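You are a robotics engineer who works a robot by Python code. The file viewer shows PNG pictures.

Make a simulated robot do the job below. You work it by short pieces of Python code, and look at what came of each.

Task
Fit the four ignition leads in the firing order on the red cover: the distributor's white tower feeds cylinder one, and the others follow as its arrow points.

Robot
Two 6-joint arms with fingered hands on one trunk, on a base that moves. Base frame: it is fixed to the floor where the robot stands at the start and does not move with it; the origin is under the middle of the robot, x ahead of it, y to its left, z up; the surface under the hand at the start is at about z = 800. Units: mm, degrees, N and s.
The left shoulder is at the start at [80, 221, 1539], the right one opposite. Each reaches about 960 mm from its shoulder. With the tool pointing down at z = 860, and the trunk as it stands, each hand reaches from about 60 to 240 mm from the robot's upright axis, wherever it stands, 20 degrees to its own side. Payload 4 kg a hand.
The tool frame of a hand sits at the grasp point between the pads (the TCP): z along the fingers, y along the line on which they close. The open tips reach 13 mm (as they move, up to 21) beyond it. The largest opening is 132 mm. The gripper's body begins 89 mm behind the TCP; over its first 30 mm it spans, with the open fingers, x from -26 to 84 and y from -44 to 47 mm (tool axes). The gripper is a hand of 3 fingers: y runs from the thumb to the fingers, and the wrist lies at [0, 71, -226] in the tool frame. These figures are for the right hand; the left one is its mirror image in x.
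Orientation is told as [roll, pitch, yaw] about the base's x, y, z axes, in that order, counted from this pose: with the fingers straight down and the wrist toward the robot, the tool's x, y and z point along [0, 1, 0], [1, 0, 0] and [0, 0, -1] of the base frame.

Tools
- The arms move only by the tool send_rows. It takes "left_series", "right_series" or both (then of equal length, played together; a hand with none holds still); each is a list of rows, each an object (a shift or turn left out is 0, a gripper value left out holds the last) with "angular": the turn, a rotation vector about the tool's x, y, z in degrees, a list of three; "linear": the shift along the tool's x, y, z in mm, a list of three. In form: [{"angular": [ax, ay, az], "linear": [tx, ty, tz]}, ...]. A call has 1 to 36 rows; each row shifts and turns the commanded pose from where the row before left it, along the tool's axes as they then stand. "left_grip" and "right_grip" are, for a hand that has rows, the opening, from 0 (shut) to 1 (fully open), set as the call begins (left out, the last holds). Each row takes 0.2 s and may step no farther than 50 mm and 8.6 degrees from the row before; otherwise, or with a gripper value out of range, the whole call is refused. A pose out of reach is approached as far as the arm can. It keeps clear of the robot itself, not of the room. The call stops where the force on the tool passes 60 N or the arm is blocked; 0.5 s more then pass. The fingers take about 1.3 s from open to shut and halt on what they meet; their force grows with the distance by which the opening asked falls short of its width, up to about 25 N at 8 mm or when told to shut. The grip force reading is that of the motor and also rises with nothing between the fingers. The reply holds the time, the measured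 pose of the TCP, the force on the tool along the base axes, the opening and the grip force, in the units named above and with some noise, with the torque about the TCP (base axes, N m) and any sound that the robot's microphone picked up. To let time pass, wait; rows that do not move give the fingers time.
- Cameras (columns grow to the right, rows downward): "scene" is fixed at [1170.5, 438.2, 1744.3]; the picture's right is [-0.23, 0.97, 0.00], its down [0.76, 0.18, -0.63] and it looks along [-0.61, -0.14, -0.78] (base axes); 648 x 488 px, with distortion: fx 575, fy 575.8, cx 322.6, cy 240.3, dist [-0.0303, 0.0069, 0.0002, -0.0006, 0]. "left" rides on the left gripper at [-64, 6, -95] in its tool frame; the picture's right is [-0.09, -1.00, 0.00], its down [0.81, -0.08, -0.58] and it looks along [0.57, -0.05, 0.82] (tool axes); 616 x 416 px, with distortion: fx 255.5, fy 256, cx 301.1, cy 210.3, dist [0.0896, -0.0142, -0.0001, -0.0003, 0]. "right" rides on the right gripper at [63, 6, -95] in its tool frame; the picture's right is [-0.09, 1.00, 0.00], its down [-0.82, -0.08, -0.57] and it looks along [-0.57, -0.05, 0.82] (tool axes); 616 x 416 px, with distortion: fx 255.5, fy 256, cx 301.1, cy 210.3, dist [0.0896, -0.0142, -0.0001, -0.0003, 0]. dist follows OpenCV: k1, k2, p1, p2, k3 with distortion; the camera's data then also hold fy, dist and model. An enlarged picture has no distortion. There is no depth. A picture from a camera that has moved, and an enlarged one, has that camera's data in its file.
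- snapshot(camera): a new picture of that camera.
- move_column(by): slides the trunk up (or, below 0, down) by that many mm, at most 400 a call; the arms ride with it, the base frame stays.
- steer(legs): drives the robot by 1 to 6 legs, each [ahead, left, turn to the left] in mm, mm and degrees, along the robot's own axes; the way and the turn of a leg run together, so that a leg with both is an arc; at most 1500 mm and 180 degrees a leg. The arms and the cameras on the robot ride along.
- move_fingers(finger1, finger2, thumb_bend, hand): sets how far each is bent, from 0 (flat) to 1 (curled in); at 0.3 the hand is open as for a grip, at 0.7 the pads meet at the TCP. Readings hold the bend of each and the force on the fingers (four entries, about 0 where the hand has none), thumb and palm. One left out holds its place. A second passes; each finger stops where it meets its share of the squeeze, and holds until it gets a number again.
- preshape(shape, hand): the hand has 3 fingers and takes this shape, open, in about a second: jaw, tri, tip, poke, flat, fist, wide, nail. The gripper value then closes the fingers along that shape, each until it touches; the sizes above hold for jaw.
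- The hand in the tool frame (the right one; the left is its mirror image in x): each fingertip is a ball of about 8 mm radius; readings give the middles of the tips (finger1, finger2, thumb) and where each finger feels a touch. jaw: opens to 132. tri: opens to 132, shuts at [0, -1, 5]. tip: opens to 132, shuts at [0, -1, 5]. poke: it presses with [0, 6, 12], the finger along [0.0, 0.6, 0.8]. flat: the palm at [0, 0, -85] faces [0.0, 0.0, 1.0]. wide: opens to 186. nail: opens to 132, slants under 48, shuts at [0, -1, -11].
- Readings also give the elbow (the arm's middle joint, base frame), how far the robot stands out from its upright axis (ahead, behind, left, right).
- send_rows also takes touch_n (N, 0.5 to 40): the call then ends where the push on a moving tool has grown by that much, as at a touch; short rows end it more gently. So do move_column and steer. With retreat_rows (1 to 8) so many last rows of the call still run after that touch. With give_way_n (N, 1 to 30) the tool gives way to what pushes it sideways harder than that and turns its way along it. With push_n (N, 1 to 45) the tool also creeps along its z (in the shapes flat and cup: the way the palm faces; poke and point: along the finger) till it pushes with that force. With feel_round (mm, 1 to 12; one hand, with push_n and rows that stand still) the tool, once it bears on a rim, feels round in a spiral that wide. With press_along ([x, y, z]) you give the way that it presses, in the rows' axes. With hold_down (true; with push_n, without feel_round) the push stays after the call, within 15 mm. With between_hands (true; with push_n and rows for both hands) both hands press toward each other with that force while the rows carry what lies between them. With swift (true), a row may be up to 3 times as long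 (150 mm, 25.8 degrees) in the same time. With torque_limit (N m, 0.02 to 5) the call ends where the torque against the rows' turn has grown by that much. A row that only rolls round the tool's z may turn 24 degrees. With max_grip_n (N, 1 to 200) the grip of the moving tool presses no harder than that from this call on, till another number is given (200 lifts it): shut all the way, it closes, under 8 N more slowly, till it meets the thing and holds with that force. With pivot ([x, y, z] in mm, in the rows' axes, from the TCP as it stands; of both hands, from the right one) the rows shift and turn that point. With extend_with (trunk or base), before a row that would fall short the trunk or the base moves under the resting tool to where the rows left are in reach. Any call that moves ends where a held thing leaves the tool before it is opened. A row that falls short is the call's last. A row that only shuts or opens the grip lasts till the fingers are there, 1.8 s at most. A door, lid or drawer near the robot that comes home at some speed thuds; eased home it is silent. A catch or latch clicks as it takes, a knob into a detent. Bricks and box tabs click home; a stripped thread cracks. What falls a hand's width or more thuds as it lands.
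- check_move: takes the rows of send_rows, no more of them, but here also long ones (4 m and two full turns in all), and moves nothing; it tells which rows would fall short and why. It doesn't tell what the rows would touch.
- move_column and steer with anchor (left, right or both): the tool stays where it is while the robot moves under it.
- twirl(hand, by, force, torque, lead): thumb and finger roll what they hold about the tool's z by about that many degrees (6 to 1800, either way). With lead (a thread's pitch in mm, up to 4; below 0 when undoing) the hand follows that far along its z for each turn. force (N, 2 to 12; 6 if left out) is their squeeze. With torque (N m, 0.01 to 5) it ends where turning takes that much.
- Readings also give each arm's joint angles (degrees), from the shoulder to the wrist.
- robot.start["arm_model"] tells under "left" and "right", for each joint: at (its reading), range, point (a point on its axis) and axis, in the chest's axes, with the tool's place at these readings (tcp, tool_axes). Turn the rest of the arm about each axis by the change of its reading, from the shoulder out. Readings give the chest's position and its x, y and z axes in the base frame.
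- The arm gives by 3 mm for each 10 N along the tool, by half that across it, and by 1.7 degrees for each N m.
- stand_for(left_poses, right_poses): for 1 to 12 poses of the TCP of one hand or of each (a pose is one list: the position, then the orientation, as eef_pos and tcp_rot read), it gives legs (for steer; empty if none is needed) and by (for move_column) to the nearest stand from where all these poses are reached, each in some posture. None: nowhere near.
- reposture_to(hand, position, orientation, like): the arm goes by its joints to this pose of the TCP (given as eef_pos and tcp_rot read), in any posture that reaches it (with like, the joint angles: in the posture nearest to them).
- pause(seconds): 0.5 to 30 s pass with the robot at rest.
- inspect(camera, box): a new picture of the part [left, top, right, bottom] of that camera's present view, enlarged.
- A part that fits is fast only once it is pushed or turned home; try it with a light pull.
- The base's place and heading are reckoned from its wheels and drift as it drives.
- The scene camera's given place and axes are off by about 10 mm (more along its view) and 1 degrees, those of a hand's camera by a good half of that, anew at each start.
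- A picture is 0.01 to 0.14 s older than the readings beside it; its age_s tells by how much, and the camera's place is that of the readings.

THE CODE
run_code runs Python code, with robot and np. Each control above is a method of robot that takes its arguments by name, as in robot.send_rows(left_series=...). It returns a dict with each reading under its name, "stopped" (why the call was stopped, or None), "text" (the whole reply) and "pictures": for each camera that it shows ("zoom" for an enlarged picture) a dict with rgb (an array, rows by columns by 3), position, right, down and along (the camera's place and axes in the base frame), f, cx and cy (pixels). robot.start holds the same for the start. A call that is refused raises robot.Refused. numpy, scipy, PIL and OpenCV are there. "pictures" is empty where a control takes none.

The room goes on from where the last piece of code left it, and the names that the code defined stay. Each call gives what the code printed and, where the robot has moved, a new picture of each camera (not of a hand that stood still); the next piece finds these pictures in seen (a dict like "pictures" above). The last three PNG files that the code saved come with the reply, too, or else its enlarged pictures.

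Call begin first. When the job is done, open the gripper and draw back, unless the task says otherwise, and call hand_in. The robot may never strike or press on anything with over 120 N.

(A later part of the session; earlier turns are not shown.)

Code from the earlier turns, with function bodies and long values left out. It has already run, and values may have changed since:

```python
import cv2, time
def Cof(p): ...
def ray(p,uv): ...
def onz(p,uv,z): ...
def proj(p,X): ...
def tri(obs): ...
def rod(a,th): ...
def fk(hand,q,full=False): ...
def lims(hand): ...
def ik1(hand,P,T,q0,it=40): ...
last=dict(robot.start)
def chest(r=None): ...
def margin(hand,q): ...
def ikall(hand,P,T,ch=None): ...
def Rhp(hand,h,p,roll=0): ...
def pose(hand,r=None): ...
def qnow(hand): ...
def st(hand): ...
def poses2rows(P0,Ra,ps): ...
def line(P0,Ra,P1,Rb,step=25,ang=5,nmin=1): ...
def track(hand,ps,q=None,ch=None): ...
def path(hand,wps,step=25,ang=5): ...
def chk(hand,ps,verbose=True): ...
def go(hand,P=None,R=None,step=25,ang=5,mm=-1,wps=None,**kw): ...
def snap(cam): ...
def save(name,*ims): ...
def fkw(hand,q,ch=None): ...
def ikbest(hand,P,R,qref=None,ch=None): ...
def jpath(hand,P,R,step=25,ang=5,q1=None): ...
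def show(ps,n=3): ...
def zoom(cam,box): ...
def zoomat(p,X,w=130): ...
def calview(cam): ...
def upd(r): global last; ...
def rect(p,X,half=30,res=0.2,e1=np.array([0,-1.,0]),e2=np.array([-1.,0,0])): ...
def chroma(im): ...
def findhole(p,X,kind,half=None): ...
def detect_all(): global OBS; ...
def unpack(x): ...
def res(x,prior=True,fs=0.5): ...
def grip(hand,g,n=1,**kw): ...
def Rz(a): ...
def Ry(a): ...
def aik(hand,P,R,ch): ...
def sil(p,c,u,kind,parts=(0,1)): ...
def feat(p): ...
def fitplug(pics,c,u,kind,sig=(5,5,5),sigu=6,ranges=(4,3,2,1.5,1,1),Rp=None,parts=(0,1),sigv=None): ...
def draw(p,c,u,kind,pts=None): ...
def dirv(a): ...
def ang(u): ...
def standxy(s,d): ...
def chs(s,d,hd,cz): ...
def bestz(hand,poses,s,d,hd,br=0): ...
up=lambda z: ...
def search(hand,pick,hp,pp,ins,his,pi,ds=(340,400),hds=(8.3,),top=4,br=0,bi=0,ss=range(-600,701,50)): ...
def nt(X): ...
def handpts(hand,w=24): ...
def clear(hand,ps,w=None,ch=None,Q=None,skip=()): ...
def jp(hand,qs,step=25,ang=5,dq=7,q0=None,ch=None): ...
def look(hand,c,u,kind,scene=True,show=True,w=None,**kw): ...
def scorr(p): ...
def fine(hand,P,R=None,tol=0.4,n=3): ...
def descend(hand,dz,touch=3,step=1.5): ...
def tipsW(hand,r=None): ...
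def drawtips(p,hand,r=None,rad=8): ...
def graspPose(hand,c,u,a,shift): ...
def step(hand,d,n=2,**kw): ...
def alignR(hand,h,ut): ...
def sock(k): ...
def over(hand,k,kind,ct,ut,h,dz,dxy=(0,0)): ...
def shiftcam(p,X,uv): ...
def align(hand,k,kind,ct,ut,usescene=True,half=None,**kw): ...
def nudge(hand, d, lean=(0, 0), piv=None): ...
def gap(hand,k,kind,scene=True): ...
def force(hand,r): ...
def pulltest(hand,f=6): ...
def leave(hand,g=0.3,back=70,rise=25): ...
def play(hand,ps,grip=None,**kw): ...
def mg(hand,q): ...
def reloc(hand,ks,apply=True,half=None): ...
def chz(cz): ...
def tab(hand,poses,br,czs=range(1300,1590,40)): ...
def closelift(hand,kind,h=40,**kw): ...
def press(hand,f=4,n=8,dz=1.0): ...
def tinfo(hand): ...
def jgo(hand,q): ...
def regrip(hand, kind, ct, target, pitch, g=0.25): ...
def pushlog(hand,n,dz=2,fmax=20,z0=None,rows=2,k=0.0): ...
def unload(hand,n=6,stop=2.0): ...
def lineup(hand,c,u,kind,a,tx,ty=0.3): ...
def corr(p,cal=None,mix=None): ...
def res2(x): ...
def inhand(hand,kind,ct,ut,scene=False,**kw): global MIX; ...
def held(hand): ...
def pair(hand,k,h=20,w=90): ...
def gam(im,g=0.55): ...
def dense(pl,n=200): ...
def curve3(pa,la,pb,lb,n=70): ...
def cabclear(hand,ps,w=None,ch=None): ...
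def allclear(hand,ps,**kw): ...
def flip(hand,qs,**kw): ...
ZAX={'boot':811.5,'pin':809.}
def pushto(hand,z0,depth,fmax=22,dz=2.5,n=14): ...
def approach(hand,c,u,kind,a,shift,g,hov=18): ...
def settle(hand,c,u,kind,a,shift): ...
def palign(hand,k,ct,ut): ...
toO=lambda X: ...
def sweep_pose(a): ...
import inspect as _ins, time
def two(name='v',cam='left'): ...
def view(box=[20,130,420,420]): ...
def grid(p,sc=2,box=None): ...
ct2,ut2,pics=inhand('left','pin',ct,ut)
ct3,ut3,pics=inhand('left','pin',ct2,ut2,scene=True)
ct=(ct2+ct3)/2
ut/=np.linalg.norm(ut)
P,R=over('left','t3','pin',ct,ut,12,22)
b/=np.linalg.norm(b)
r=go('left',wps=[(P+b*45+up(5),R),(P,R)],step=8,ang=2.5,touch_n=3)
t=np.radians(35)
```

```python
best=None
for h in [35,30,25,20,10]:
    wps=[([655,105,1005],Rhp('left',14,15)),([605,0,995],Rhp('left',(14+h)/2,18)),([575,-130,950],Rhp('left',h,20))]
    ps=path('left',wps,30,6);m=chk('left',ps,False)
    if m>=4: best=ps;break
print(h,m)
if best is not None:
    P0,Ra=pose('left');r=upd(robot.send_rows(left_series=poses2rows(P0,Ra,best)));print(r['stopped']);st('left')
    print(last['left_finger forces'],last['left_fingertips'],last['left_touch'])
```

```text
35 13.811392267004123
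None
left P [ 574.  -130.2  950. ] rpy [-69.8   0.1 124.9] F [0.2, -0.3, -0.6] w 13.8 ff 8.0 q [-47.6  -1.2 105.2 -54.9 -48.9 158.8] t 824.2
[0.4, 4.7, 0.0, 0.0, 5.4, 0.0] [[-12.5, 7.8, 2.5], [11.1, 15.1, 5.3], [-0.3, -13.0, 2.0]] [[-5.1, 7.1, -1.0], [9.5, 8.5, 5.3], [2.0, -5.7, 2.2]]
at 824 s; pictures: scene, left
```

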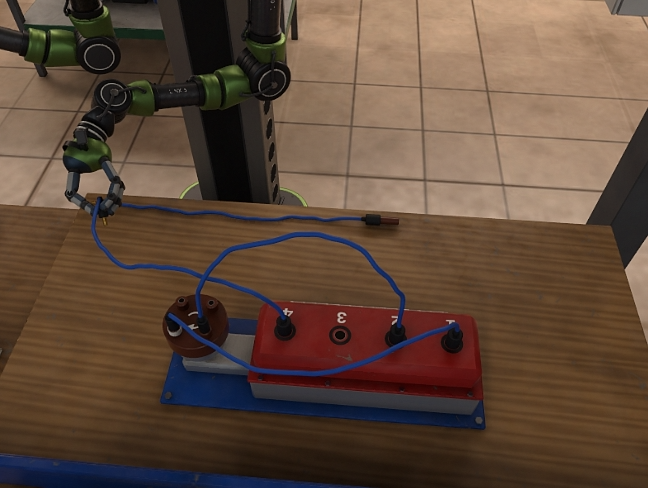

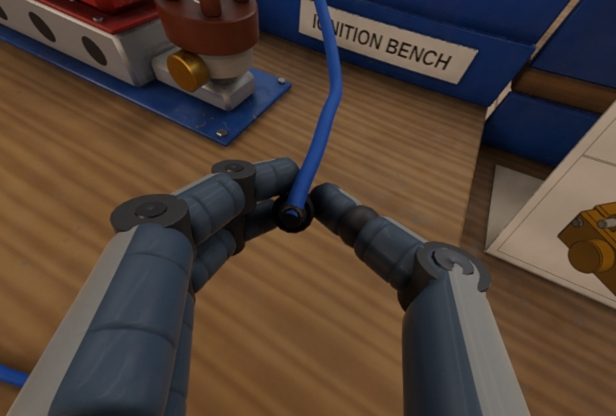

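```python
ps=path('left',[([570,-110,852],Rhp('left',35,35))],20,5);m=chk('left',ps,True)
if m>=2:
    P0,Ra=pose('left');r=upd(robot.send_rows(left_series=poses2rows(P0,Ra,ps)));print(r['stopped']);st('left')
    print(last['left_finger forces'],last['left_fingertips'],last['left_touch'])
for P in ([560,-110,815],[500,-40,815],[520,60,815]):
    print(P)
    tab('left',[(P,h,p) for h in (20,45,70) for p in (75,90)],0,[1356,1440,1520,1580])
```

```text
margin min 12 end 12 maxdq 3 qend [-41.  -3.  99. -40. -43. 160.]
None
left P [ 569.3 -109.4  851.6] rpy [-55.    0.  125.1] F [-0.9, 0.3, -1.1] w 13.8 ff 8.2 q [-41.6  -3.2  99.7 -40.8 -43.7 160.5] t 826.5
[0.4, 4.7, 0.0, 0.1, 5.2, 0.0] [[-12.5, 7.8, 2.5], [11.1, 15.1, 5.3], [-0.3, -13.0, 2.0]] [None, [9.4, 8.7, 4.7], [2.4, -5.8, 1.7]]
[560, -110, 815]
1356 [-21, 4, 100, 23, -68, 123](27) [-16, 11, 93, 32, -79, 126](35) [-27, 4, 100, 2, -62, 155](17) [-19, 8, 96, 18, -68, 152](19) [-31, 8, 95, -20, -65, -173](-1) [-23, 7, 98, -2, -65, -177](-5)
1440 [-21, 4, 86, 26, -56, 116](27) [-16, 11, 79, 35, -68, 118](35) [-27, 4, 86, 2, -48, 154](17) [-19, 8, 83, 21, -55, 147](25) [-31, 8, 81, -23, -52, -167](4) [-23, 7, 84, -2, -51, -177](-4)
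1520 [-21, 7, 69, 32, -43, 107](30) [-16, 15, 60, 40, -56, 108](38) [-27, 7, 68, 3, -33, 153](18) [-19, 11, 65, 26, -42, 139](32) [-31, 11, 63, -29, -39, -158](13) [-23, 10, 67, -3, -36, -176](-4)
1580 [-21, 12, 50, 43, -33, 94](27) [-16, 22, 37, 49, -45, 94](17) [-27, 13, 49, 4, -20, 152](14) [-19, 17, 45, 36, -30, 127](24) [-31, 18, 42, -43, -27, -143](21) [-23, 15, 47, -4, -23, -174](-2)
[500, -40, 815]
1356 [-13, -8, 113, 28, -72, 116](16) [-8, 0, 106, 35, -86, 121](24) [-20, -8, 113, 7, -63, 148](16) [-12, -3, 110, 22, -73, 145](20) [-26, -5, 110, -16, -66, -179](-7) [-16, -5, 111, 3, -66, 175](-3)
1440 [-13, -8, 99, 31, -60, 109](15) [-8, -1, 93, 37, -74, 113](23) [-20, -8, 99, 8, -49, 146](15) [-12, -4, 96, 25, -60, 139](19) [-26, -5, 97, -19, -52, -174](-2) [-16, -6, 98, 4, -52, 174](-2)
1520 [-13, -6, 83, 36, -49, 99](18) [-8, 2, 76, 40, -63, 104](25) [-20, -6, 83, 10, -36, 143](18) [-12, -2, 80, 30, -48, 132](22) [-26, -3, 80, -24, -39, -167](4) [-16, -3, 82, 5, -39, 173](0)
1580 [-13, -1, 68, 43, -40, 89](22) [-8, 6, 60, 45, -54, 94](30) [-20, -2, 68, 14, -25, 138](19) [-12, 2, 65, 36, -38, 122](26) [-26, 2, 64, -31, -29, -158](14) [-16, 1, 67, 6, -27, 171](1)
[520, 60, 815]
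1356 [4, -6, 111, 35, -81, 101](18) [6, 3, 102, 39, -94, 110](21) [-2, -8, 113, 19, -67, 129](16) [4, -1, 107, 30, -79, 131](22) [-9, -6, 112, -4, -63, 163](9) [1, -4, 110, 15, -69, 158](13)
1440 [4, -6, 97, 38, -70, 93](17) [6, 3, 89, 39, -83, 101](26) [-2, -8, 99, 22, -54, 124](15) [4, -2, 94, 33, -67, 124](22) [-9, -7, 98, -5, -49, 164](7) [0, -4, 97, 17, -55, 154](18)
1520 [4, -3, 81, 42, -59, 83](20) [6, 5, 72, 41, -72, 91](29) [-2, -6, 83, 27, -41, 116](18) [4, 1, 78, 37, -56, 115](24) [-9, -4, 82, -6, -35, 166](5) [0, -2, 81, 20, -42, 148](21)
1580 [4, 1, 65, 47, -51, 73](24) [6, 10, 55, 45, -63, 82](34) [-2, -1, 68, 35, -32, 106](22) [4, 5, 61, 43, -47, 105](29) [-9, 0, 66, -8, -24, 169](3) [0, 2, 65, 26, -32, 140](26)
at 827 s; pictures: scene, left
```

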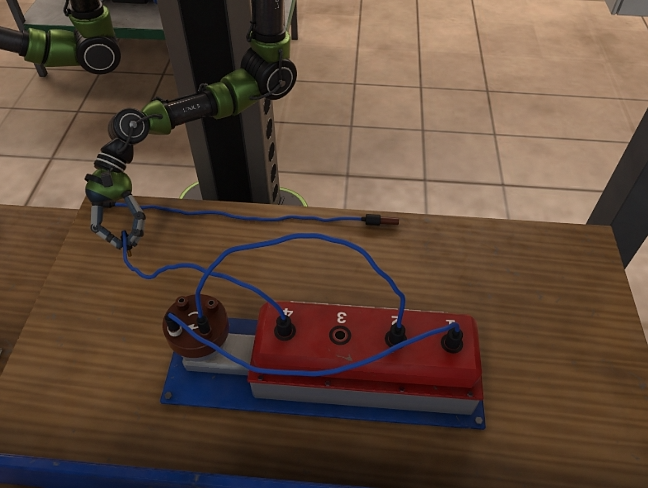

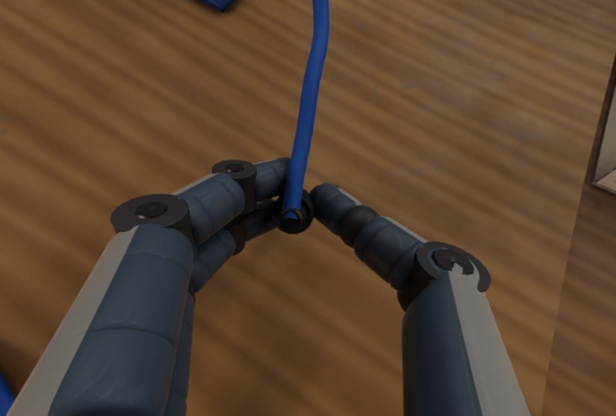

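```python
r=go('left',[560,-110,845],Rhp('left',38,90),step=20,ang=5);st('left')
r=go('left',[560,-110,826],step=2,touch_n=1.5);print(r['stopped']);st('left')
```

```text
left P [ 561.7 -110.2  845.8] rpy [  0.3   0.  127.9] F [-0.8, 0.6, -0.1] w 13.6 ff 7.8 q [-18.5   9.3 100.2  22.1 -75.9 146.8] t 829.9
STOPPED: stopped in row 9 (left hand): the force on the tool changed by as much as was asked; the commanded pose now lies on the row's line, as far along as the tool got
  >> stopped in row 9 (left hand): the force on the tool changed by as much as was asked; the commanded pose now lies on the row's line, as far along as the tool got
stopped in row 9 (left hand): the force on the tool changed by as much as was asked; the commanded pose now lies on the row's line, as far along as the tool got
left P [ 560.3 -110.   831.5] rpy [  0.3   0.  128. ] F [0.1, -0.1, 0.8] w 13.7 ff 7.9 q [-18.6   8.7  98.8  22.3 -73.9 146.1] t 832.9
at 833 s; pictures: scene, left
```

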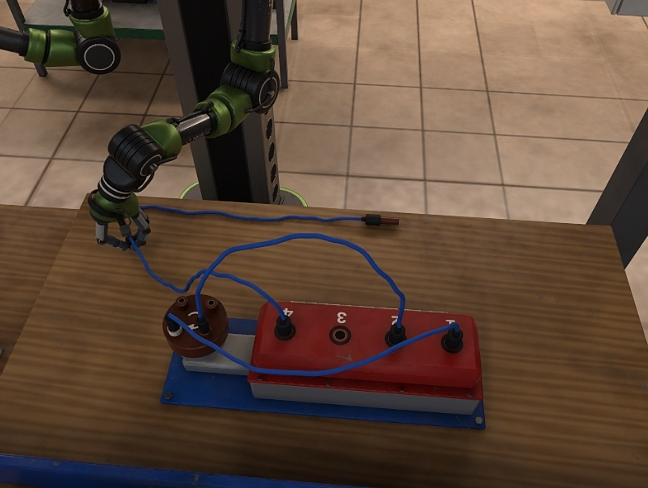

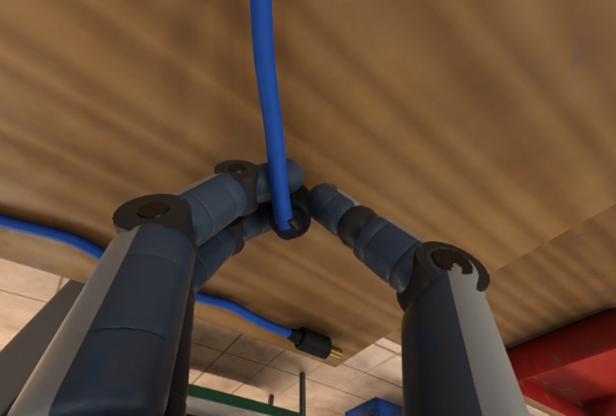

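```python
R=Rhp('left',48,90)
r=go('left',wps=[([558,-112,835],None),([545,-128,835],R)],step=6,ang=3)
r=go('left',[545,-128,829.5],step=1.5,touch_n=1.5);st('left')
for g in (0.14,0.18,0.24):
    grip('left',g,2);print(last['left_grip_width'],last['left_finger forces'])
upd(robot.pause(seconds=0.5))
```

```text
STOPPED: stopped in row 4 (left hand): the force on the tool changed by as much as was asked; the commanded pose now lies on the row's line, as far along as the tool got
  >> stopped in row 4 (left hand): the force on the tool changed by as much as was asked; the commanded pose now lies on the row's line, as far along as the tool got
left P [ 545.9 -128.5  831.1] rpy [ -0.5   0.  137.7] F [0.4, -0.1, 1.1] w 13.7 ff 8.0 q [-23.3   6.5 101.5  13.  -69.9 159.9] t 835.9
17.4 [0.8, 0.1, 0.0, 0.0, 0.0, 0.1]
23.7 [0.0, 0.1, 0.0, 0.0, 0.1, 0.0]
31.6 [0.1, 0.0, 0.1, 0.0, 0.0, 0.1]
at 841 s; pictures: scene, left
```

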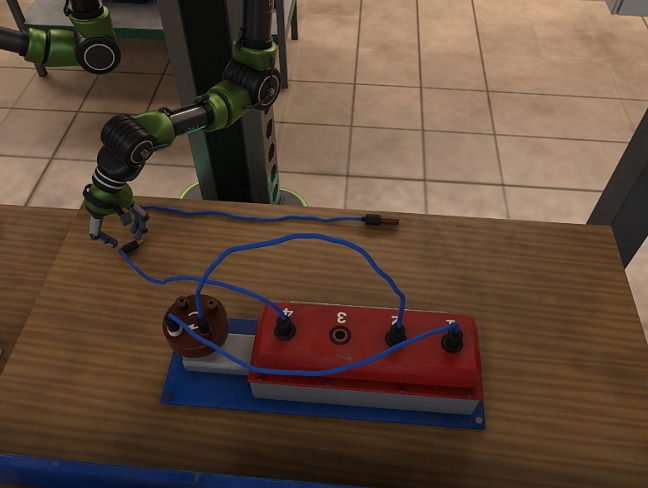

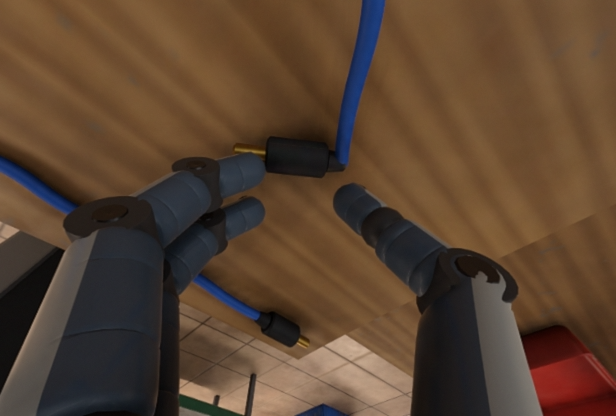

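```python
go('left',[545,-128,875],step=10)
s=scorr(snap('scene'));p=corr(snap('left'))
a=onz(s,(140,242),805);b=onz(s,(122,251),809);print(a,b)
u=a-b;u[2]=0;u/=np.linalg.norm(u);c=b+u*26;c[2]=ZAX['pin']
c,u,pics=look('left',c,u,'pin',scene=True,sig=(7,7,1.5),sigu=10,ranges=(8,6,4,3,2,1,1),sigv=1.5);print(c,ang(u))
h=ang(u)[0]+180-360
for br in (0,1):
    tab('left',[([c[0],c[1],815],h,91),([c[0],c[1],880],h,91)],br,[1356,1440,1520,1580])
```

```text
[ 535.9 -108.2  805. ] [ 569.7 -132.4  809. ]
[ 554.1 -119.6  808.5] (np.float64(137.18460546839995), np.float64(-1.153629511020769))
1356 [-17, 23, 76, 39, -114, 75](0) [-17, 24, 84, 42, -122, 83](-6)
1440 [-17, 24, 59, 36, -102, 66](12) [-17, 23, 72, 38, -112, 73](3)
1520 [-17, 33, 30, 35, -86, 54](10) [-17, 25, 56, 35, -100, 64](15)
1580 - [-17, 32, 33, 35, -87, 55](13)
1356 [-17, 23, 76, -141, 114, -105](0) [-17, 24, 84, -138, 122, -97](-6)
1440 [-17, 24, 59, -144, 102, -114](12) [-17, 23, 72, -142, 112, -107](3)
1520 [-17, 33, 30, -145, 86, -126](10) [-17, 25, 56, -145, 100, -116](15)
1580 - [-17, 32, 33, -145, 87, -125](13)
at 842 s; pictures: scene, left, look.png
```

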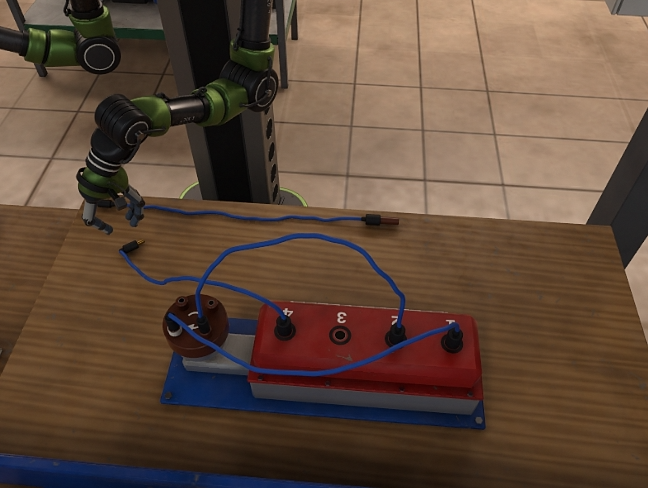

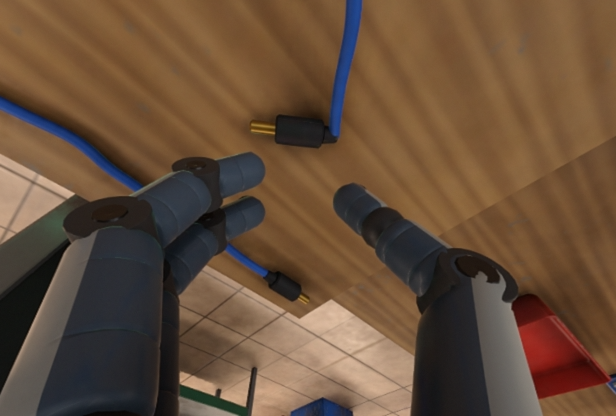

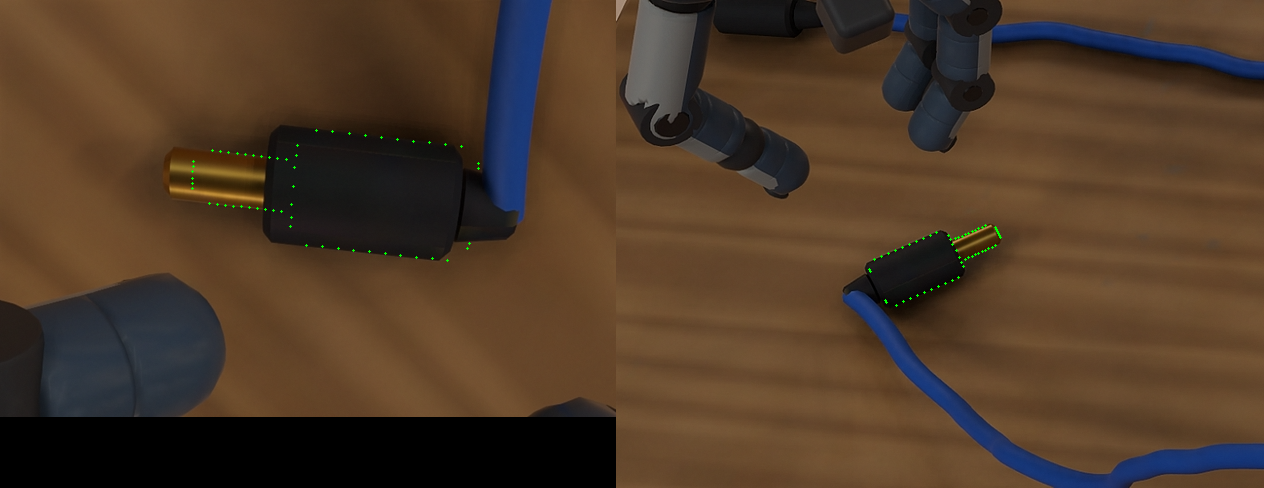

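```python
upd(robot.move_column(by=1470-chest()[0][2]));print(chest()[0]);st('left')
uh=dirv(ang(u)[0]+10)
G,R=graspPose('left',c,uh,1.5,0);G[2]=817
r=go('left',wps=[([G[0],G[1],880],Rhp('left',10,90)),(G+up(45),R)],step=15,ang=6,grip=0.235);st('left')
c,u,pics=look('left',c,u,'pin',scene=False,sig=(7,7,1.5),sigu=10,ranges=(8,6,4,3,2,1,1),sigv=1.5);print(c,ang(u))
uh=dirv(ang(u)[0]+10);G,R=graspPose('left',c,uh,1.5,0);G[2]=817
go('left',G+up(16),R,step=8);upd(robot.pause(seconds=0.5))
c,u,pics=look('left',c,u,'pin',scene=False,sig=(6,6,1.5),ranges=(4,3,2,1,1),sigv=1.5);print(c,ang(u));st('left')
```

```text
[  28.9 -145.7 1468.7]
left P [ 544.3 -127.6  989.5] rpy [ -0.5   0.  137.7] F [-0.4, -0.1, 0.5] w 31.6 ff 0.0 q [-23.2   8.2 107.2  12.6 -77.1 161.5] t 844.3
left P [ 554.3 -120.7  862. ] rpy [ 1.5  0.3 57.3] F [0.2, 0.3, 0.1] w 31.6 ff 0.1 q [ -16.7   21.    68.    38.7 -100.9   77.1] t 848.0
[ 551.5 -119.   808.8] (np.float64(136.63690404358724), np.float64(-0.8848719830857448))
[ 551.5 -118.5  809.4] (np.float64(136.53975455011926), np.float64(-0.43625030547558696))
left P [ 551.6 -118.1  834.6] rpy [ 1.5  0.3 56.8] F [0.5, -0.3, -1.0] w 31.6 ff 0.1 q [-16.7  21.7  62.1  38.  -97.2  73.6] t 849.9
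at 850 s; pictures: scene, right, left, look.png
```

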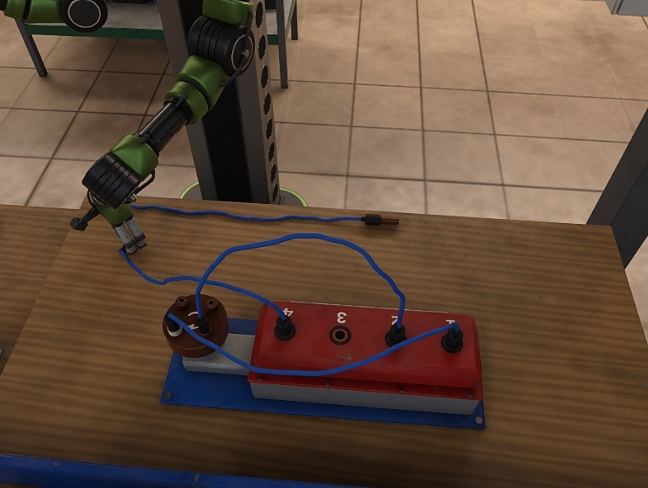

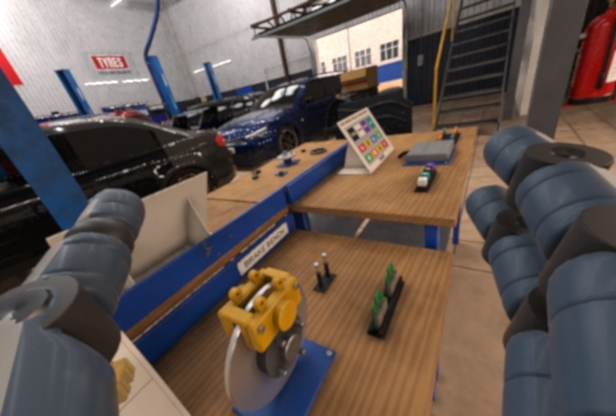

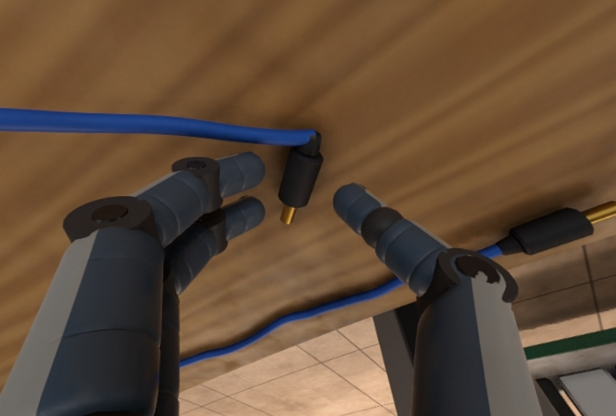

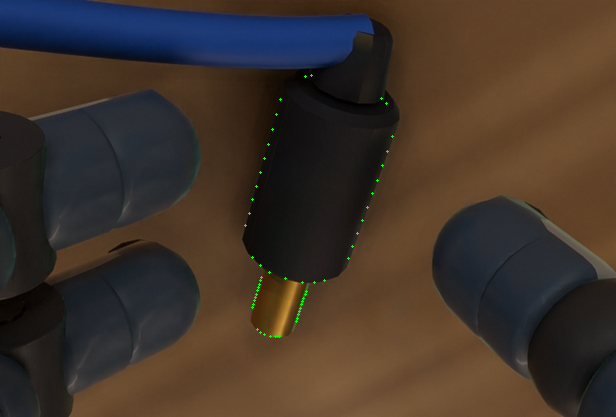

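```python
uh=dirv(ang(u)[0]+8);G,R=graspPose('left',c,uh,1.5,0.3);G[2]=817
go('left',G+up(6),R,step=6)
descend('left',14,touch=3,step=1.2);r=step('left',[0,0,0],2);st('left');print(force('left',r),last['left_finger forces'])
P,R=pose('left');ct,ut,pics=inhand('left','pin',R.T@(c-P),R.T@u,sig=(4,4,2),sigu=4,sigv=1.5)
```

```text
STOPPED: stopped in row 8 (left hand): the force on the tool changed by as much as was asked; the commanded pose now lies on the row's line, as far along as the tool got
  >> stopped in row 8 (left hand): the force on the tool changed by as much as was asked; the commanded pose now lies on the row's line, as far along as the tool got
left P [ 550.8 -118.4  815. ] rpy [ 1.7 -0.3 54.9] F [-1.6, -0.1, -0.2] w 31.6 ff 0.0 q [-17.1  23.1  56.9  36.8 -95.1  70.1] t 853.7
[0.2 0.  0. ] [0.1, 0.0, 0.1, 0.0, 0.0, 0.0]
inhand [0.  2.  5.9] tilt z,y [2.1 7.8]
at 854 s; pictures: scene, left, look.png
```

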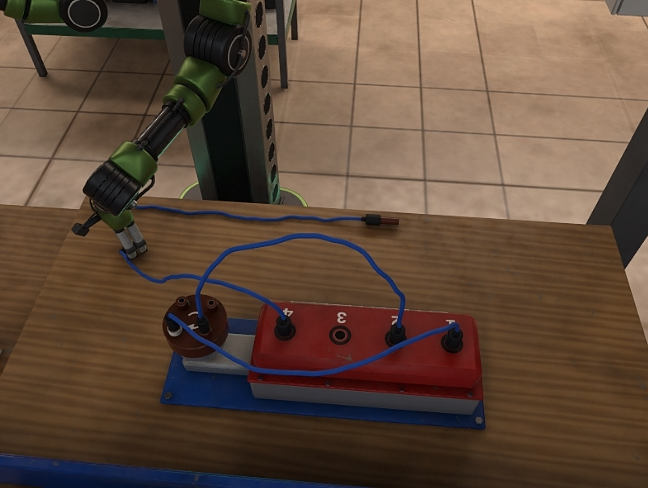

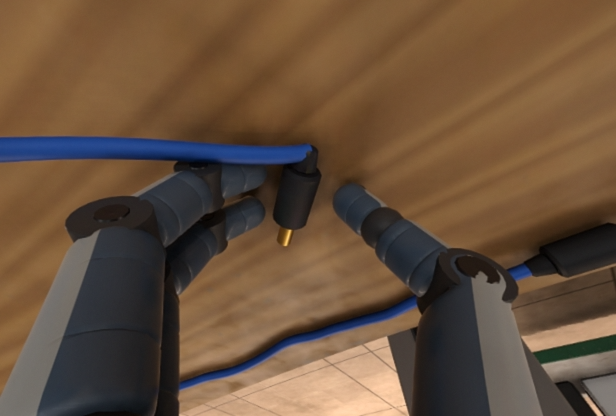

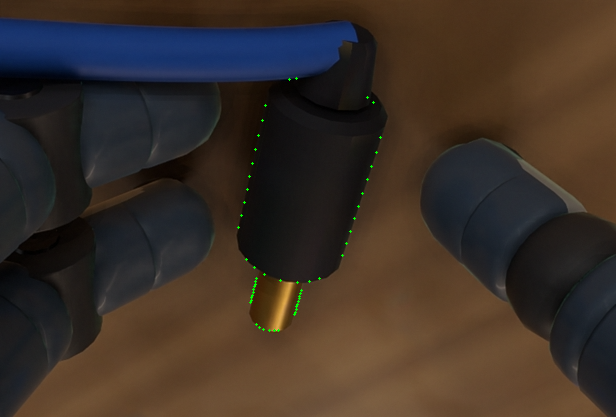

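```python
P,R=pose('left');go('left',P+R@np.array([-0.5,1.5,0]),Rhp('left',-35,90),step=2,ang=1)
press('left',3)
grip('left',0,3,max_grip_n=8);st('left');print(last['left_finger forces'],last['left_fingertips'],last['left_touch'])
ct,ut,pics=inhand('left','pin',np.array([0.5,0,4.5]),np.array([1.,0,0]),sig=(4,4,2),sigu=5,sigv=1.5)
```

```text
press [-0.3  0.1  4.6] [551.6, -118.4, 814.4] [1.4, 0.3, 0.0, 0.0, 3.8, 0.0]
left P [ 551.5 -118.8  814.4] rpy [-0.1  0.1 54.9] F [-1.3, -2.1, 5.8] w 11.4 ff 8.3 q [-16.5  22.2  58.1  37.6 -94.6  68.7] t 857.8
[4.5, 4.1, 0.1, 0.0, 13.6, 0.0] [[-11.9, 12.1, 4.7], [12.0, 13.4, 5.5], [-0.1, -16.2, 4.5]] [[-11.5, 6.3, 6.2], [12.1, 7.8, 5.2], [-0.4, -12.3, 8.3]]
inhand [ 0.2 -1.   5.3] tilt z,y [-0.3  3.7]
at 858 s; pictures: scene, left, look.png
```

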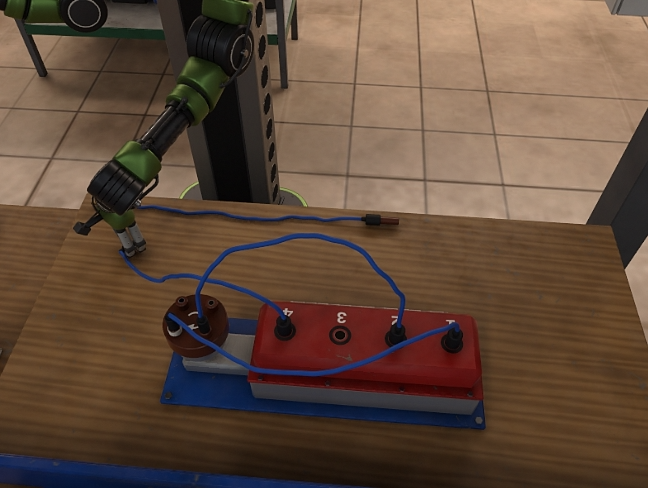

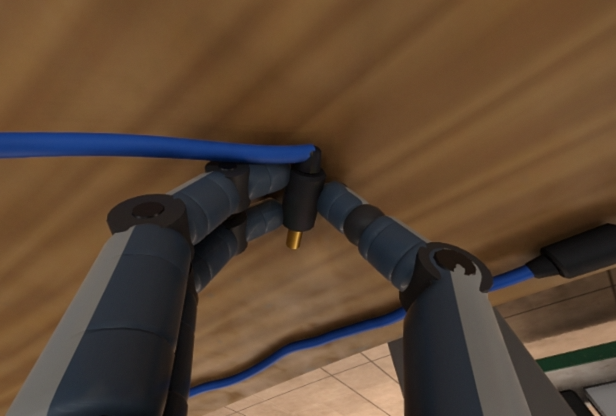

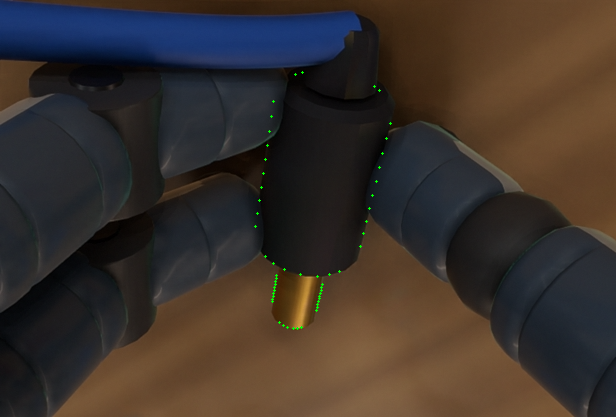

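```python
P,R=pose('left');go('left',wps=[(P+up(4),R),(P+up(14),R)],step=2.5);st('left');held('left')
print(last['left_finger forces'],last['left_fingertips'],last['left_touch'])
ct,ut,pics=inhand('left','pin',ct,ut,sig=(4,4,2),sigu=5,sigv=1.5)
tab('left',[([620,-120,830],-10,65),([740,-110,835],0,40),([760,-40,835],10,35),([716,143,990],30,0),([716,143,990],45,0)],0,[1356,1400,1440,1470])
```

```text
left P [ 552.9 -117.   826.4] rpy [ 0.  -0.1 54.9] F [-0.3, 0.1, -0.2] w 9.8 ff 8.2 q [-16.5  21.2  61.7  37.5 -96.6  70.4] t 859.4
[4.9, 5.0, 0.0, 0.0, 9.9, 0.0] [[-11.9, 12.8, 5.9], [12.0, 13.4, 5.5], [0.4, -16.4, 5.2]] [[-10.7, 7.7, 6.1], [11.6, 7.7, 4.4], [0.3, -8.8, 4.6]]
inhand [ 0.6 -0.5  6. ] tilt z,y [-0.6  3.4]
1356 [-15, 11, 92, 39, -78, 85](34) [-15, 15, 77, 43, -45, 66](39) [-10, 14, 76, 43, -36, 65](31) [2, 0, 97, 60, -15, 31](9) [-7, 4, 93, -57, -13, 147](7)
1400 [-15, 11, 85, 41, -72, 80](34) [-15, 16, 68, 50, -40, 58](34) [-10, 15, 66, 52, -31, 55](25) [2, 1, 90, 90, -13, 0](7) [-7, 4, 86, -92, -11, -177](-5)
1440 [-15, 11, 78, 42, -67, 75](34) [-15, 19, 58, 58, -35, 47](30) [-10, 18, 56, 64, -26, 40](21) [2, 2, 82, 118, -14, -29](9) [-7, 5, 77, -125, -13, -145](8)
1470 [-15, 12, 71, 44, -63, 71](35) [-15, 21, 48, 67, -32, 36](26) [-10, 21, 45, 79, -24, 24](19) [2, 3, 75, 133, -17, -45](12) [-7, 7, 70, -140, -17, -129](11)
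at 859 s; pictures: scene, left, look.png
```

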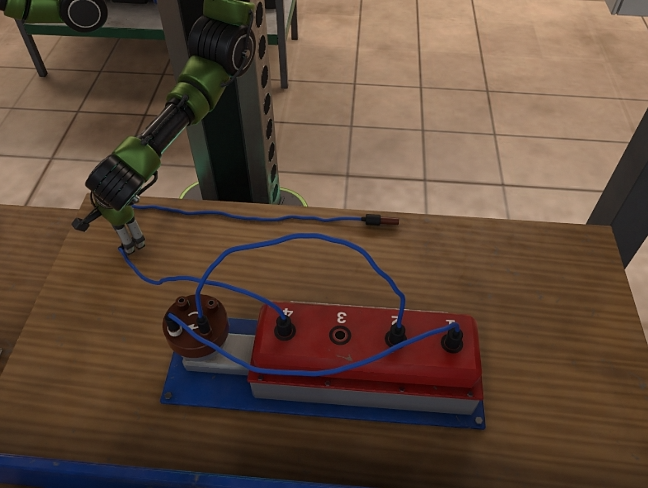

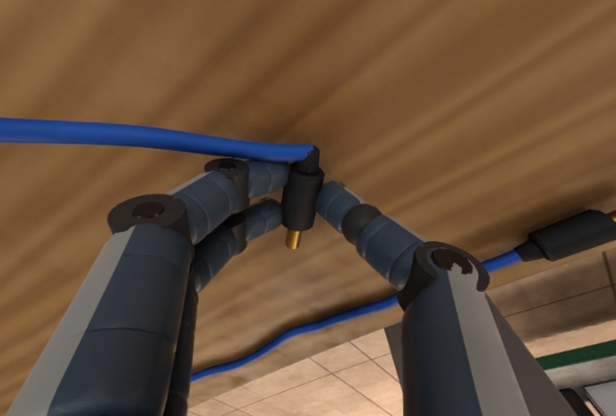

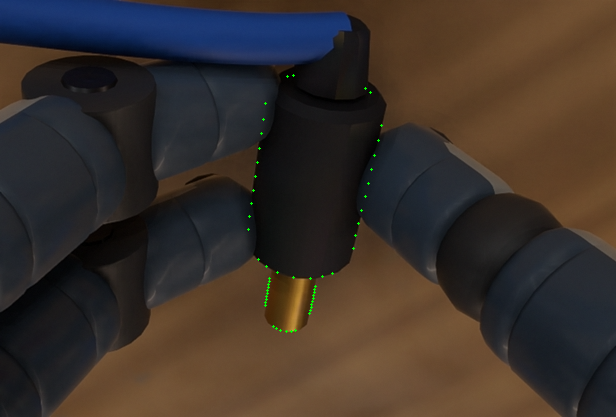

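```python
r=go('left',wps=[([630,-130,830],Rhp('left',-15,68)),([750,-115,835],Rhp('left',0,42))],step=20,ang=5);st('left');held('left')
print(last['left_finger forces'],last['left_fingertips'],last['left_touch'])
```

```text
left P [ 749.4 -117.7  835.9] rpy [-48.    0.1  89.5] F [0.4, 0.0, -0.7] w 9.7 ff 8.2 q [-15.2  23.2  47.   63.7 -33.   41.1] t 862.6
[4.6, 4.9, 0.1, 0.1, 9.8, 0.0] [[-11.9, 12.8, 5.9], [12.0, 13.4, 5.5], [0.4, -16.4, 5.2]] [[-11.2, 7.0, 6.1], [12.1, 8.5, 4.7], [-1.0, -9.3, 4.8]]
at 863 s; pictures: scene, left
```

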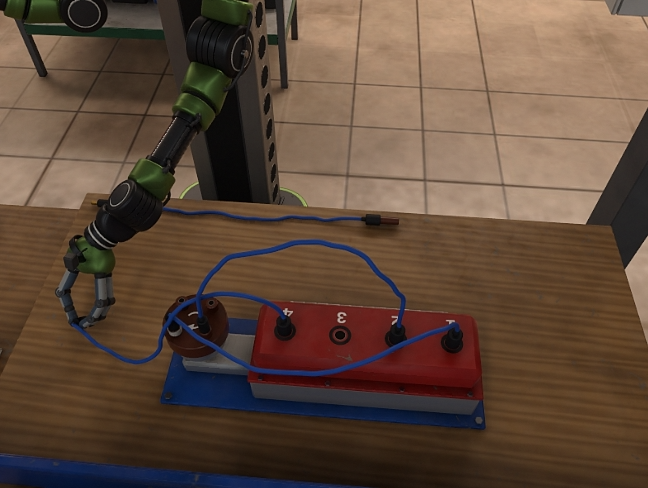

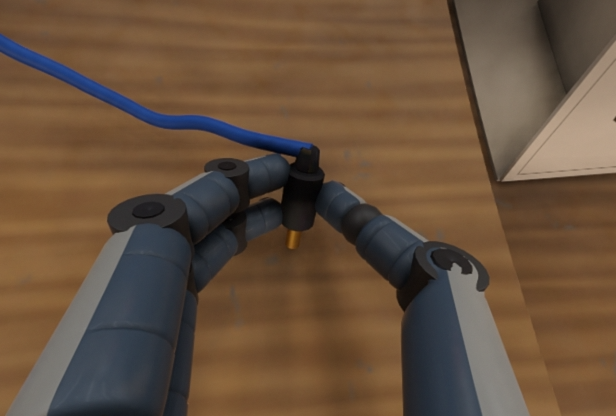

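```python
wps=[([680,-130,900],Rhp('left',0,20)),([640,-60,990],Rhp('left',8,0))]
r=go('left',wps=wps,step=25,ang=5);st('left');held('left')
ct,ut,pics=inhand('left','pin',ct,ut,sig=(4,4,2),sigu=5,sigv=1.5)
BOX=[230,170,370,265]
def goldtip(z):
    im=z['rgb'].astype(float);Rr,Gg,Bb=im[...,0],im[...,1],im[...,2]
    m=(((Gg-Bb)/(Rr+8))>0.33)&(Rr>35)
    return m
t0=time.time();z0=zoom('left',BOX);print(time.time()-t0,z0['rgb'].shape,last.get('time'))
m=goldtip(z0);v=z0['rgb'].copy();v[m]=[0,255,0];save('z1',z0['rgb'],v)
```

```text
left P [639.  -59.5 988.8] rpy [-90.1   0.1  98.4] F [0.1, 0.3, 0.0] w 9.7 ff 8.1 q [-19.2  -7.5  86.2 130.6 -17.4 -41.9] t 865.1
inhand [ 0.3 -0.5  6. ] tilt z,y [-1.   3.3]
1.4410045146942139 (417, 616, 3) 865.1
at 865 s; pictures: scene, left, look.png, z1.png
```

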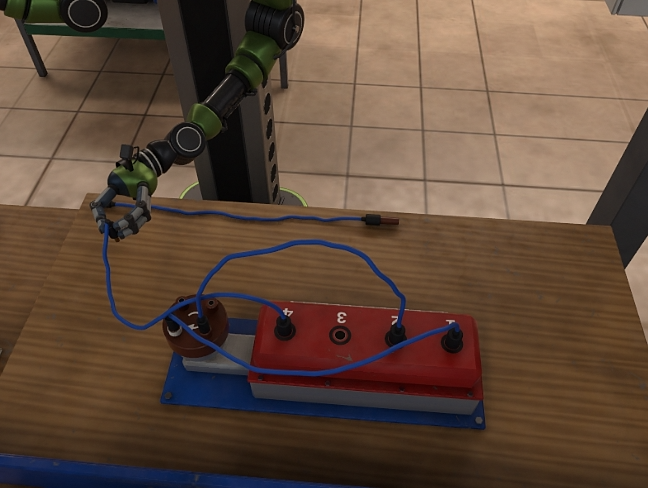

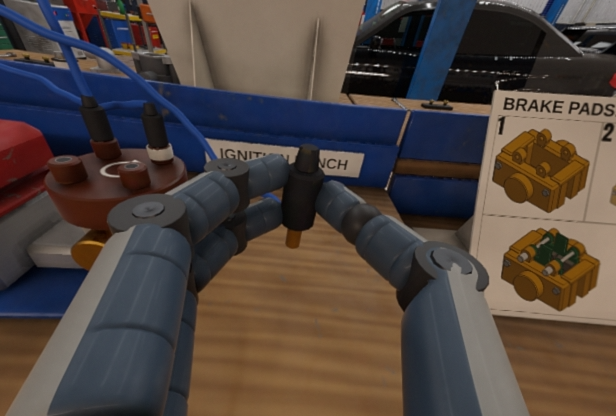

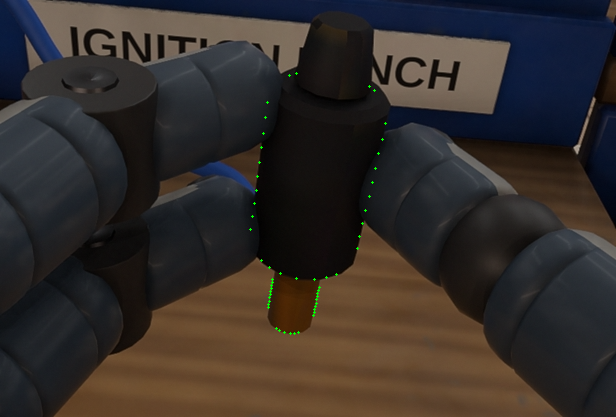

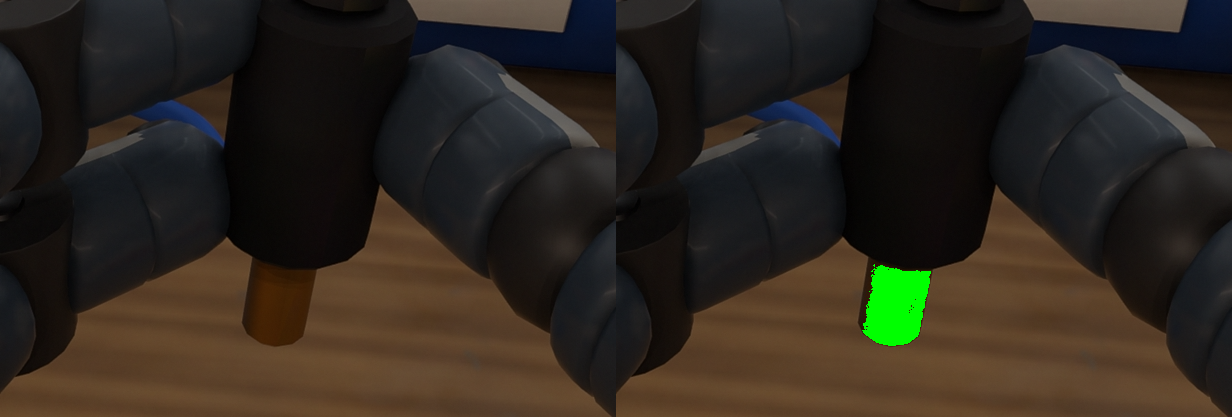

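```python
reloc('left',['t2','t3'],apply=False)
BOX=[225,185,372,285]
def tipuv(z):
    m=goldtip(z).astype(np.uint8);m=cv2.morphologyEx(m,cv2.MORPH_OPEN,np.ones((5,5),np.uint8))
    m[:, :200]=0;m[:,400:]=0;m[:130]=0;m[330:]=0
    n,l,s,c=cv2.connectedComponentsWithStats(m)
    if n<2:return None
    i=1+np.argmax(s[1:,4]);vv,uu=np.nonzero(l==i);return np.array([uu.mean(),np.percentile(vv,99.5)]),s[i,4]
zr=zoom('left',BOX);UV0,ar=tipuv(zr);print(UV0,ar)
P,R=pose('left');zc=corr(zr,mix=1)
for t in (0,5,10,15,20):
    uu=rod([0,-1,0],np.radians(t))@ut;print(t,uu.round(2),proj(zc,P+R@(ct+30*uu))[0])
```

```text
t2 [-0.7  0.7  0. ] 0.94
t3 [-0.9  0.5  0. ] 0.96
[286.7 265. ] 3745
0 [ 1.   0.1 -0. ] [279.9 249.3]
5 [1.  0.1 0.1] [280.5 235.4]
10 [1.  0.1 0.2] [281.2 220.7]
15 [1.  0.1 0.2] [282.  205.2]
20 [0.9 0.1 0.3] [282.9 189.2]
at 865 s; pictures: reloc.png
```

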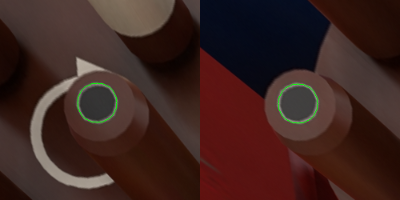

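```python
def direct(hand,wps,step=30,ang=6,idle=0,**kw):
    ps=path(hand,wps,step,ang);m=chk(hand,ps,False)
    if m<0: raise Exception('margin %s'%m)
    P0,Ra=pose(hand);return upd(robot.send_rows(**{hand+'_series':poses2rows(P0,Ra,ps)+[{}]*idle},**kw))
def quick(k,ct,ut0):
    z=zoom('left',BOX);P,R=pose('left');zc=corr(z,mix=1)
    t=tipuv(z);dt=0 if t is None else (UV0[1]-t[0][1])/2.9
    u1=rod([0,-1,0],np.radians(dt))@ut0
    c,u=fitplug([zc],P+R@ct,R@u1,'pin',sig=(1,1,1),sigu=3,ranges=(1.5,1))
    X=sock(k);Xh,sc,vis=findhole(zc,X,'t',14)
    print('t %.1f tilt by tip %.1f'%(last['time'],dt),'ct',R.T@(c-P),'tilt',np.degrees(np.arcsin((R.T@u)[[2,1]])),'hole',Xh-X,'%.2f'%sc,'tip-hole',c+30*u-Xh)
    return R.T@(c-P),R.T@u,(Xh-X)[:2] if sc>0.75 and np.linalg.norm(Xh-X)<4 else np.array([0.5,1.5]),draw(zc,c,u,'pin',[Xh,c+30*u]),dt
ut0=ut.copy();H=10
P,R=over('left','t3','pin',ct,ut,H,8,(0.5,1.5))
r=direct('left',[([675,75,1000],Rhp('left',H,0)),(P+[-12,-10,8],R),(P,R)],step=28,idle=1);st('left')
ct1,ut1,dxy,im1,dt=quick('t3',ct,ut0)
if abs(dt)<18:
    P,R=over('left','t3','pin',ct1,ut1,H,3.5,dxy)
    direct('left',[(P,R)],step=8,ang=4,idle=1)
    z0=P[2]-3.5
    P0,Ra=pose('left');r=upd(robot.send_rows(left_series=poses2rows(P0,Ra,line(P0,Ra,P-up(3.5+8),R,3)),touch_n=5));print(r['stopped']);st('left');print('depth',z0-pose('left')[0][2])
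    if z0-pose('left')[0][2]<2.5:
        print('missed');direct('left',[(P+up(8),R),([675,75,1000],Rhp('left',H,0)),([640,-60,990],Rhp('left',8,0))])
else:
    direct('left',[([675,75,1000],Rhp('left',H,0)),([640,-60,990],Rhp('left',8,0))])
z=zoom('left',BOX);save('q',gam(im1),gam(z['rgb']));print(last['left_finger forces'],last['left_fingertips'],last['left_touch'])
```

```text
left P [716.1 146.9 979.9] rpy [-91.3   3.  100. ] F [-0.6, -0.4, -0.5] w 9.5 ff 8.0 q [ 13.9   4.8  70.  108.5 -47.9 -22.1] t 867.5
t 867.5 tilt by tip -0.7 ct [ 0.5 -0.4  6.1] tilt [-2.4  2.3] hole [-0.1  2.7  0. ] 0.86 tip-hole [1.7 0.7 8.5]
STOPPED: stopped in row 5 (left hand): the force on the tool changed by as much as was asked; the commanded pose now lies on the row's line, as far along as the tool got
  >> stopped in row 5 (left hand): the force on the tool changed by as much as was asked; the commanded pose now lies on the row's line, as far along as the tool got
stopped in row 5 (left hand): the force on the tool changed by as much as was asked; the commanded pose now lies on the row's line, as far along as the tool got
left P [712.3 144.3 969.6] rpy [-92.5   2.6  99.8] F [-0.6, 0.5, 1.9] w 9.4 ff 7.8 q [ 13.7   5.4  66.5 111.6 -49.  -27.4] t 870.2
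depth 1.7431094601332688
missed
[4.6, 4.8, 0.0, 0.0, 9.5, 0.1] [[-11.9, 12.8, 5.9], [12.0, 13.4, 5.5], [0.2, -15.4, 3.4]] [[-11.2, 7.2, 5.8], [12.1, 8.1, 5.4], [1.0, -9.2, 4.6]]
at 873 s; pictures: scene, q.png
```

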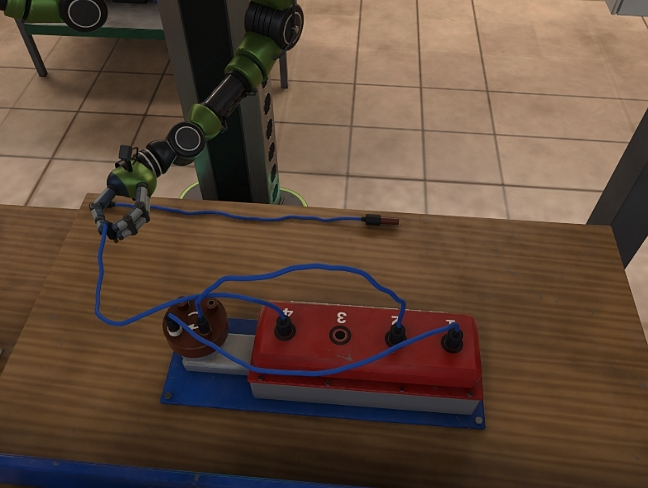

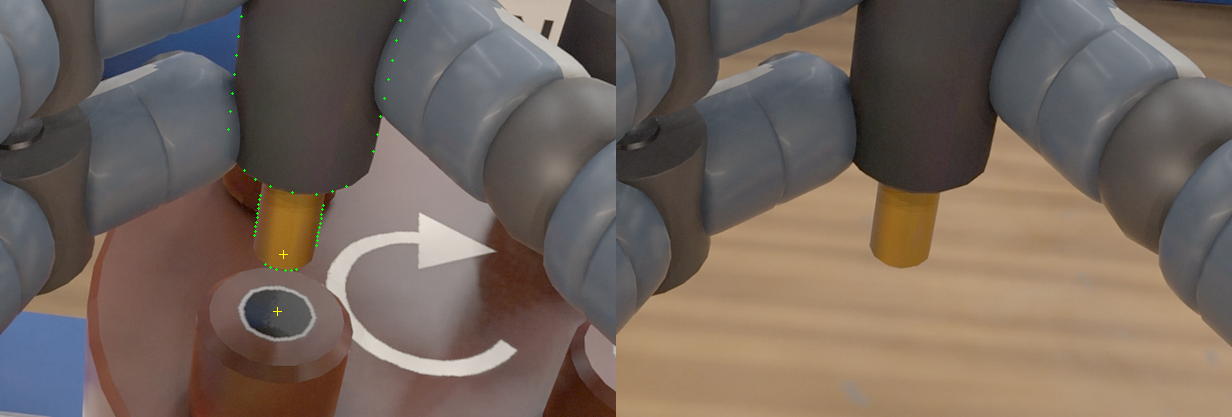

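```python
P,R=over('left','t3','pin',ct,ut,H,7,(0.3,2.0))
r=direct('left',[([675,75,1000],Rhp('left',H,0)),(P+[-12,-10,8],R)],step=22)
r=direct('left',[(P,R)],step=8,idle=3);st('left');print('target',P)
ct1,ut1,dxy,im1,dt=quick('t3',ct,ut0)
if abs(dt)<15:
    P,R=over('left','t3','pin',ct1,ut1,H,3.5,dxy)
    direct('left',[(P,R)],step=8,ang=4,idle=3);st('left');print('target',P)
    ct1,ut1,dxy2,im2,dt=quick('t3',ct,ut0)
    save('q',gam(im1),gam(im2))
else:
    direct('left',[([675,75,1000],Rhp('left',H,0)),([640,-60,990],Rhp('left',8,0))])
```

```text
left P [714.9 145.3 978. ] rpy [-90.7   3.4 100. ] F [0.1, 0.6, -0.8] w 9.4 ff 8.3 q [ 13.7   4.7  70.  108.7 -47.6 -21.7] t 877.2
target [714.4 145.2 978.3]
t 877.2 tilt by tip 0.0 ct [ 0.5 -0.4  6.2] tilt [-1.4  2.2] hole [-1.7  1.9  0. ] 0.75 tip-hole [ 2.4 -0.4  6.5]
left P [712.8 146.6 975.5] rpy [-91.5   1.9 100. ] F [-0.4, -0.1, -0.6] w 9.4 ff 8.2 q [ 13.9   4.6  69.3 108.7 -47.9 -23.9] t 878.1
target [712.3 145.  974.9]
t 878.1 tilt by tip 0.0 ct [ 0.5 -0.4  6.2] tilt [-1.6  2.1] hole [-2.9 -0.9  0. ] 0.54 tip-hole [1.7 4.5 4.1]
at 878 s; pictures: scene, left, q.png
```

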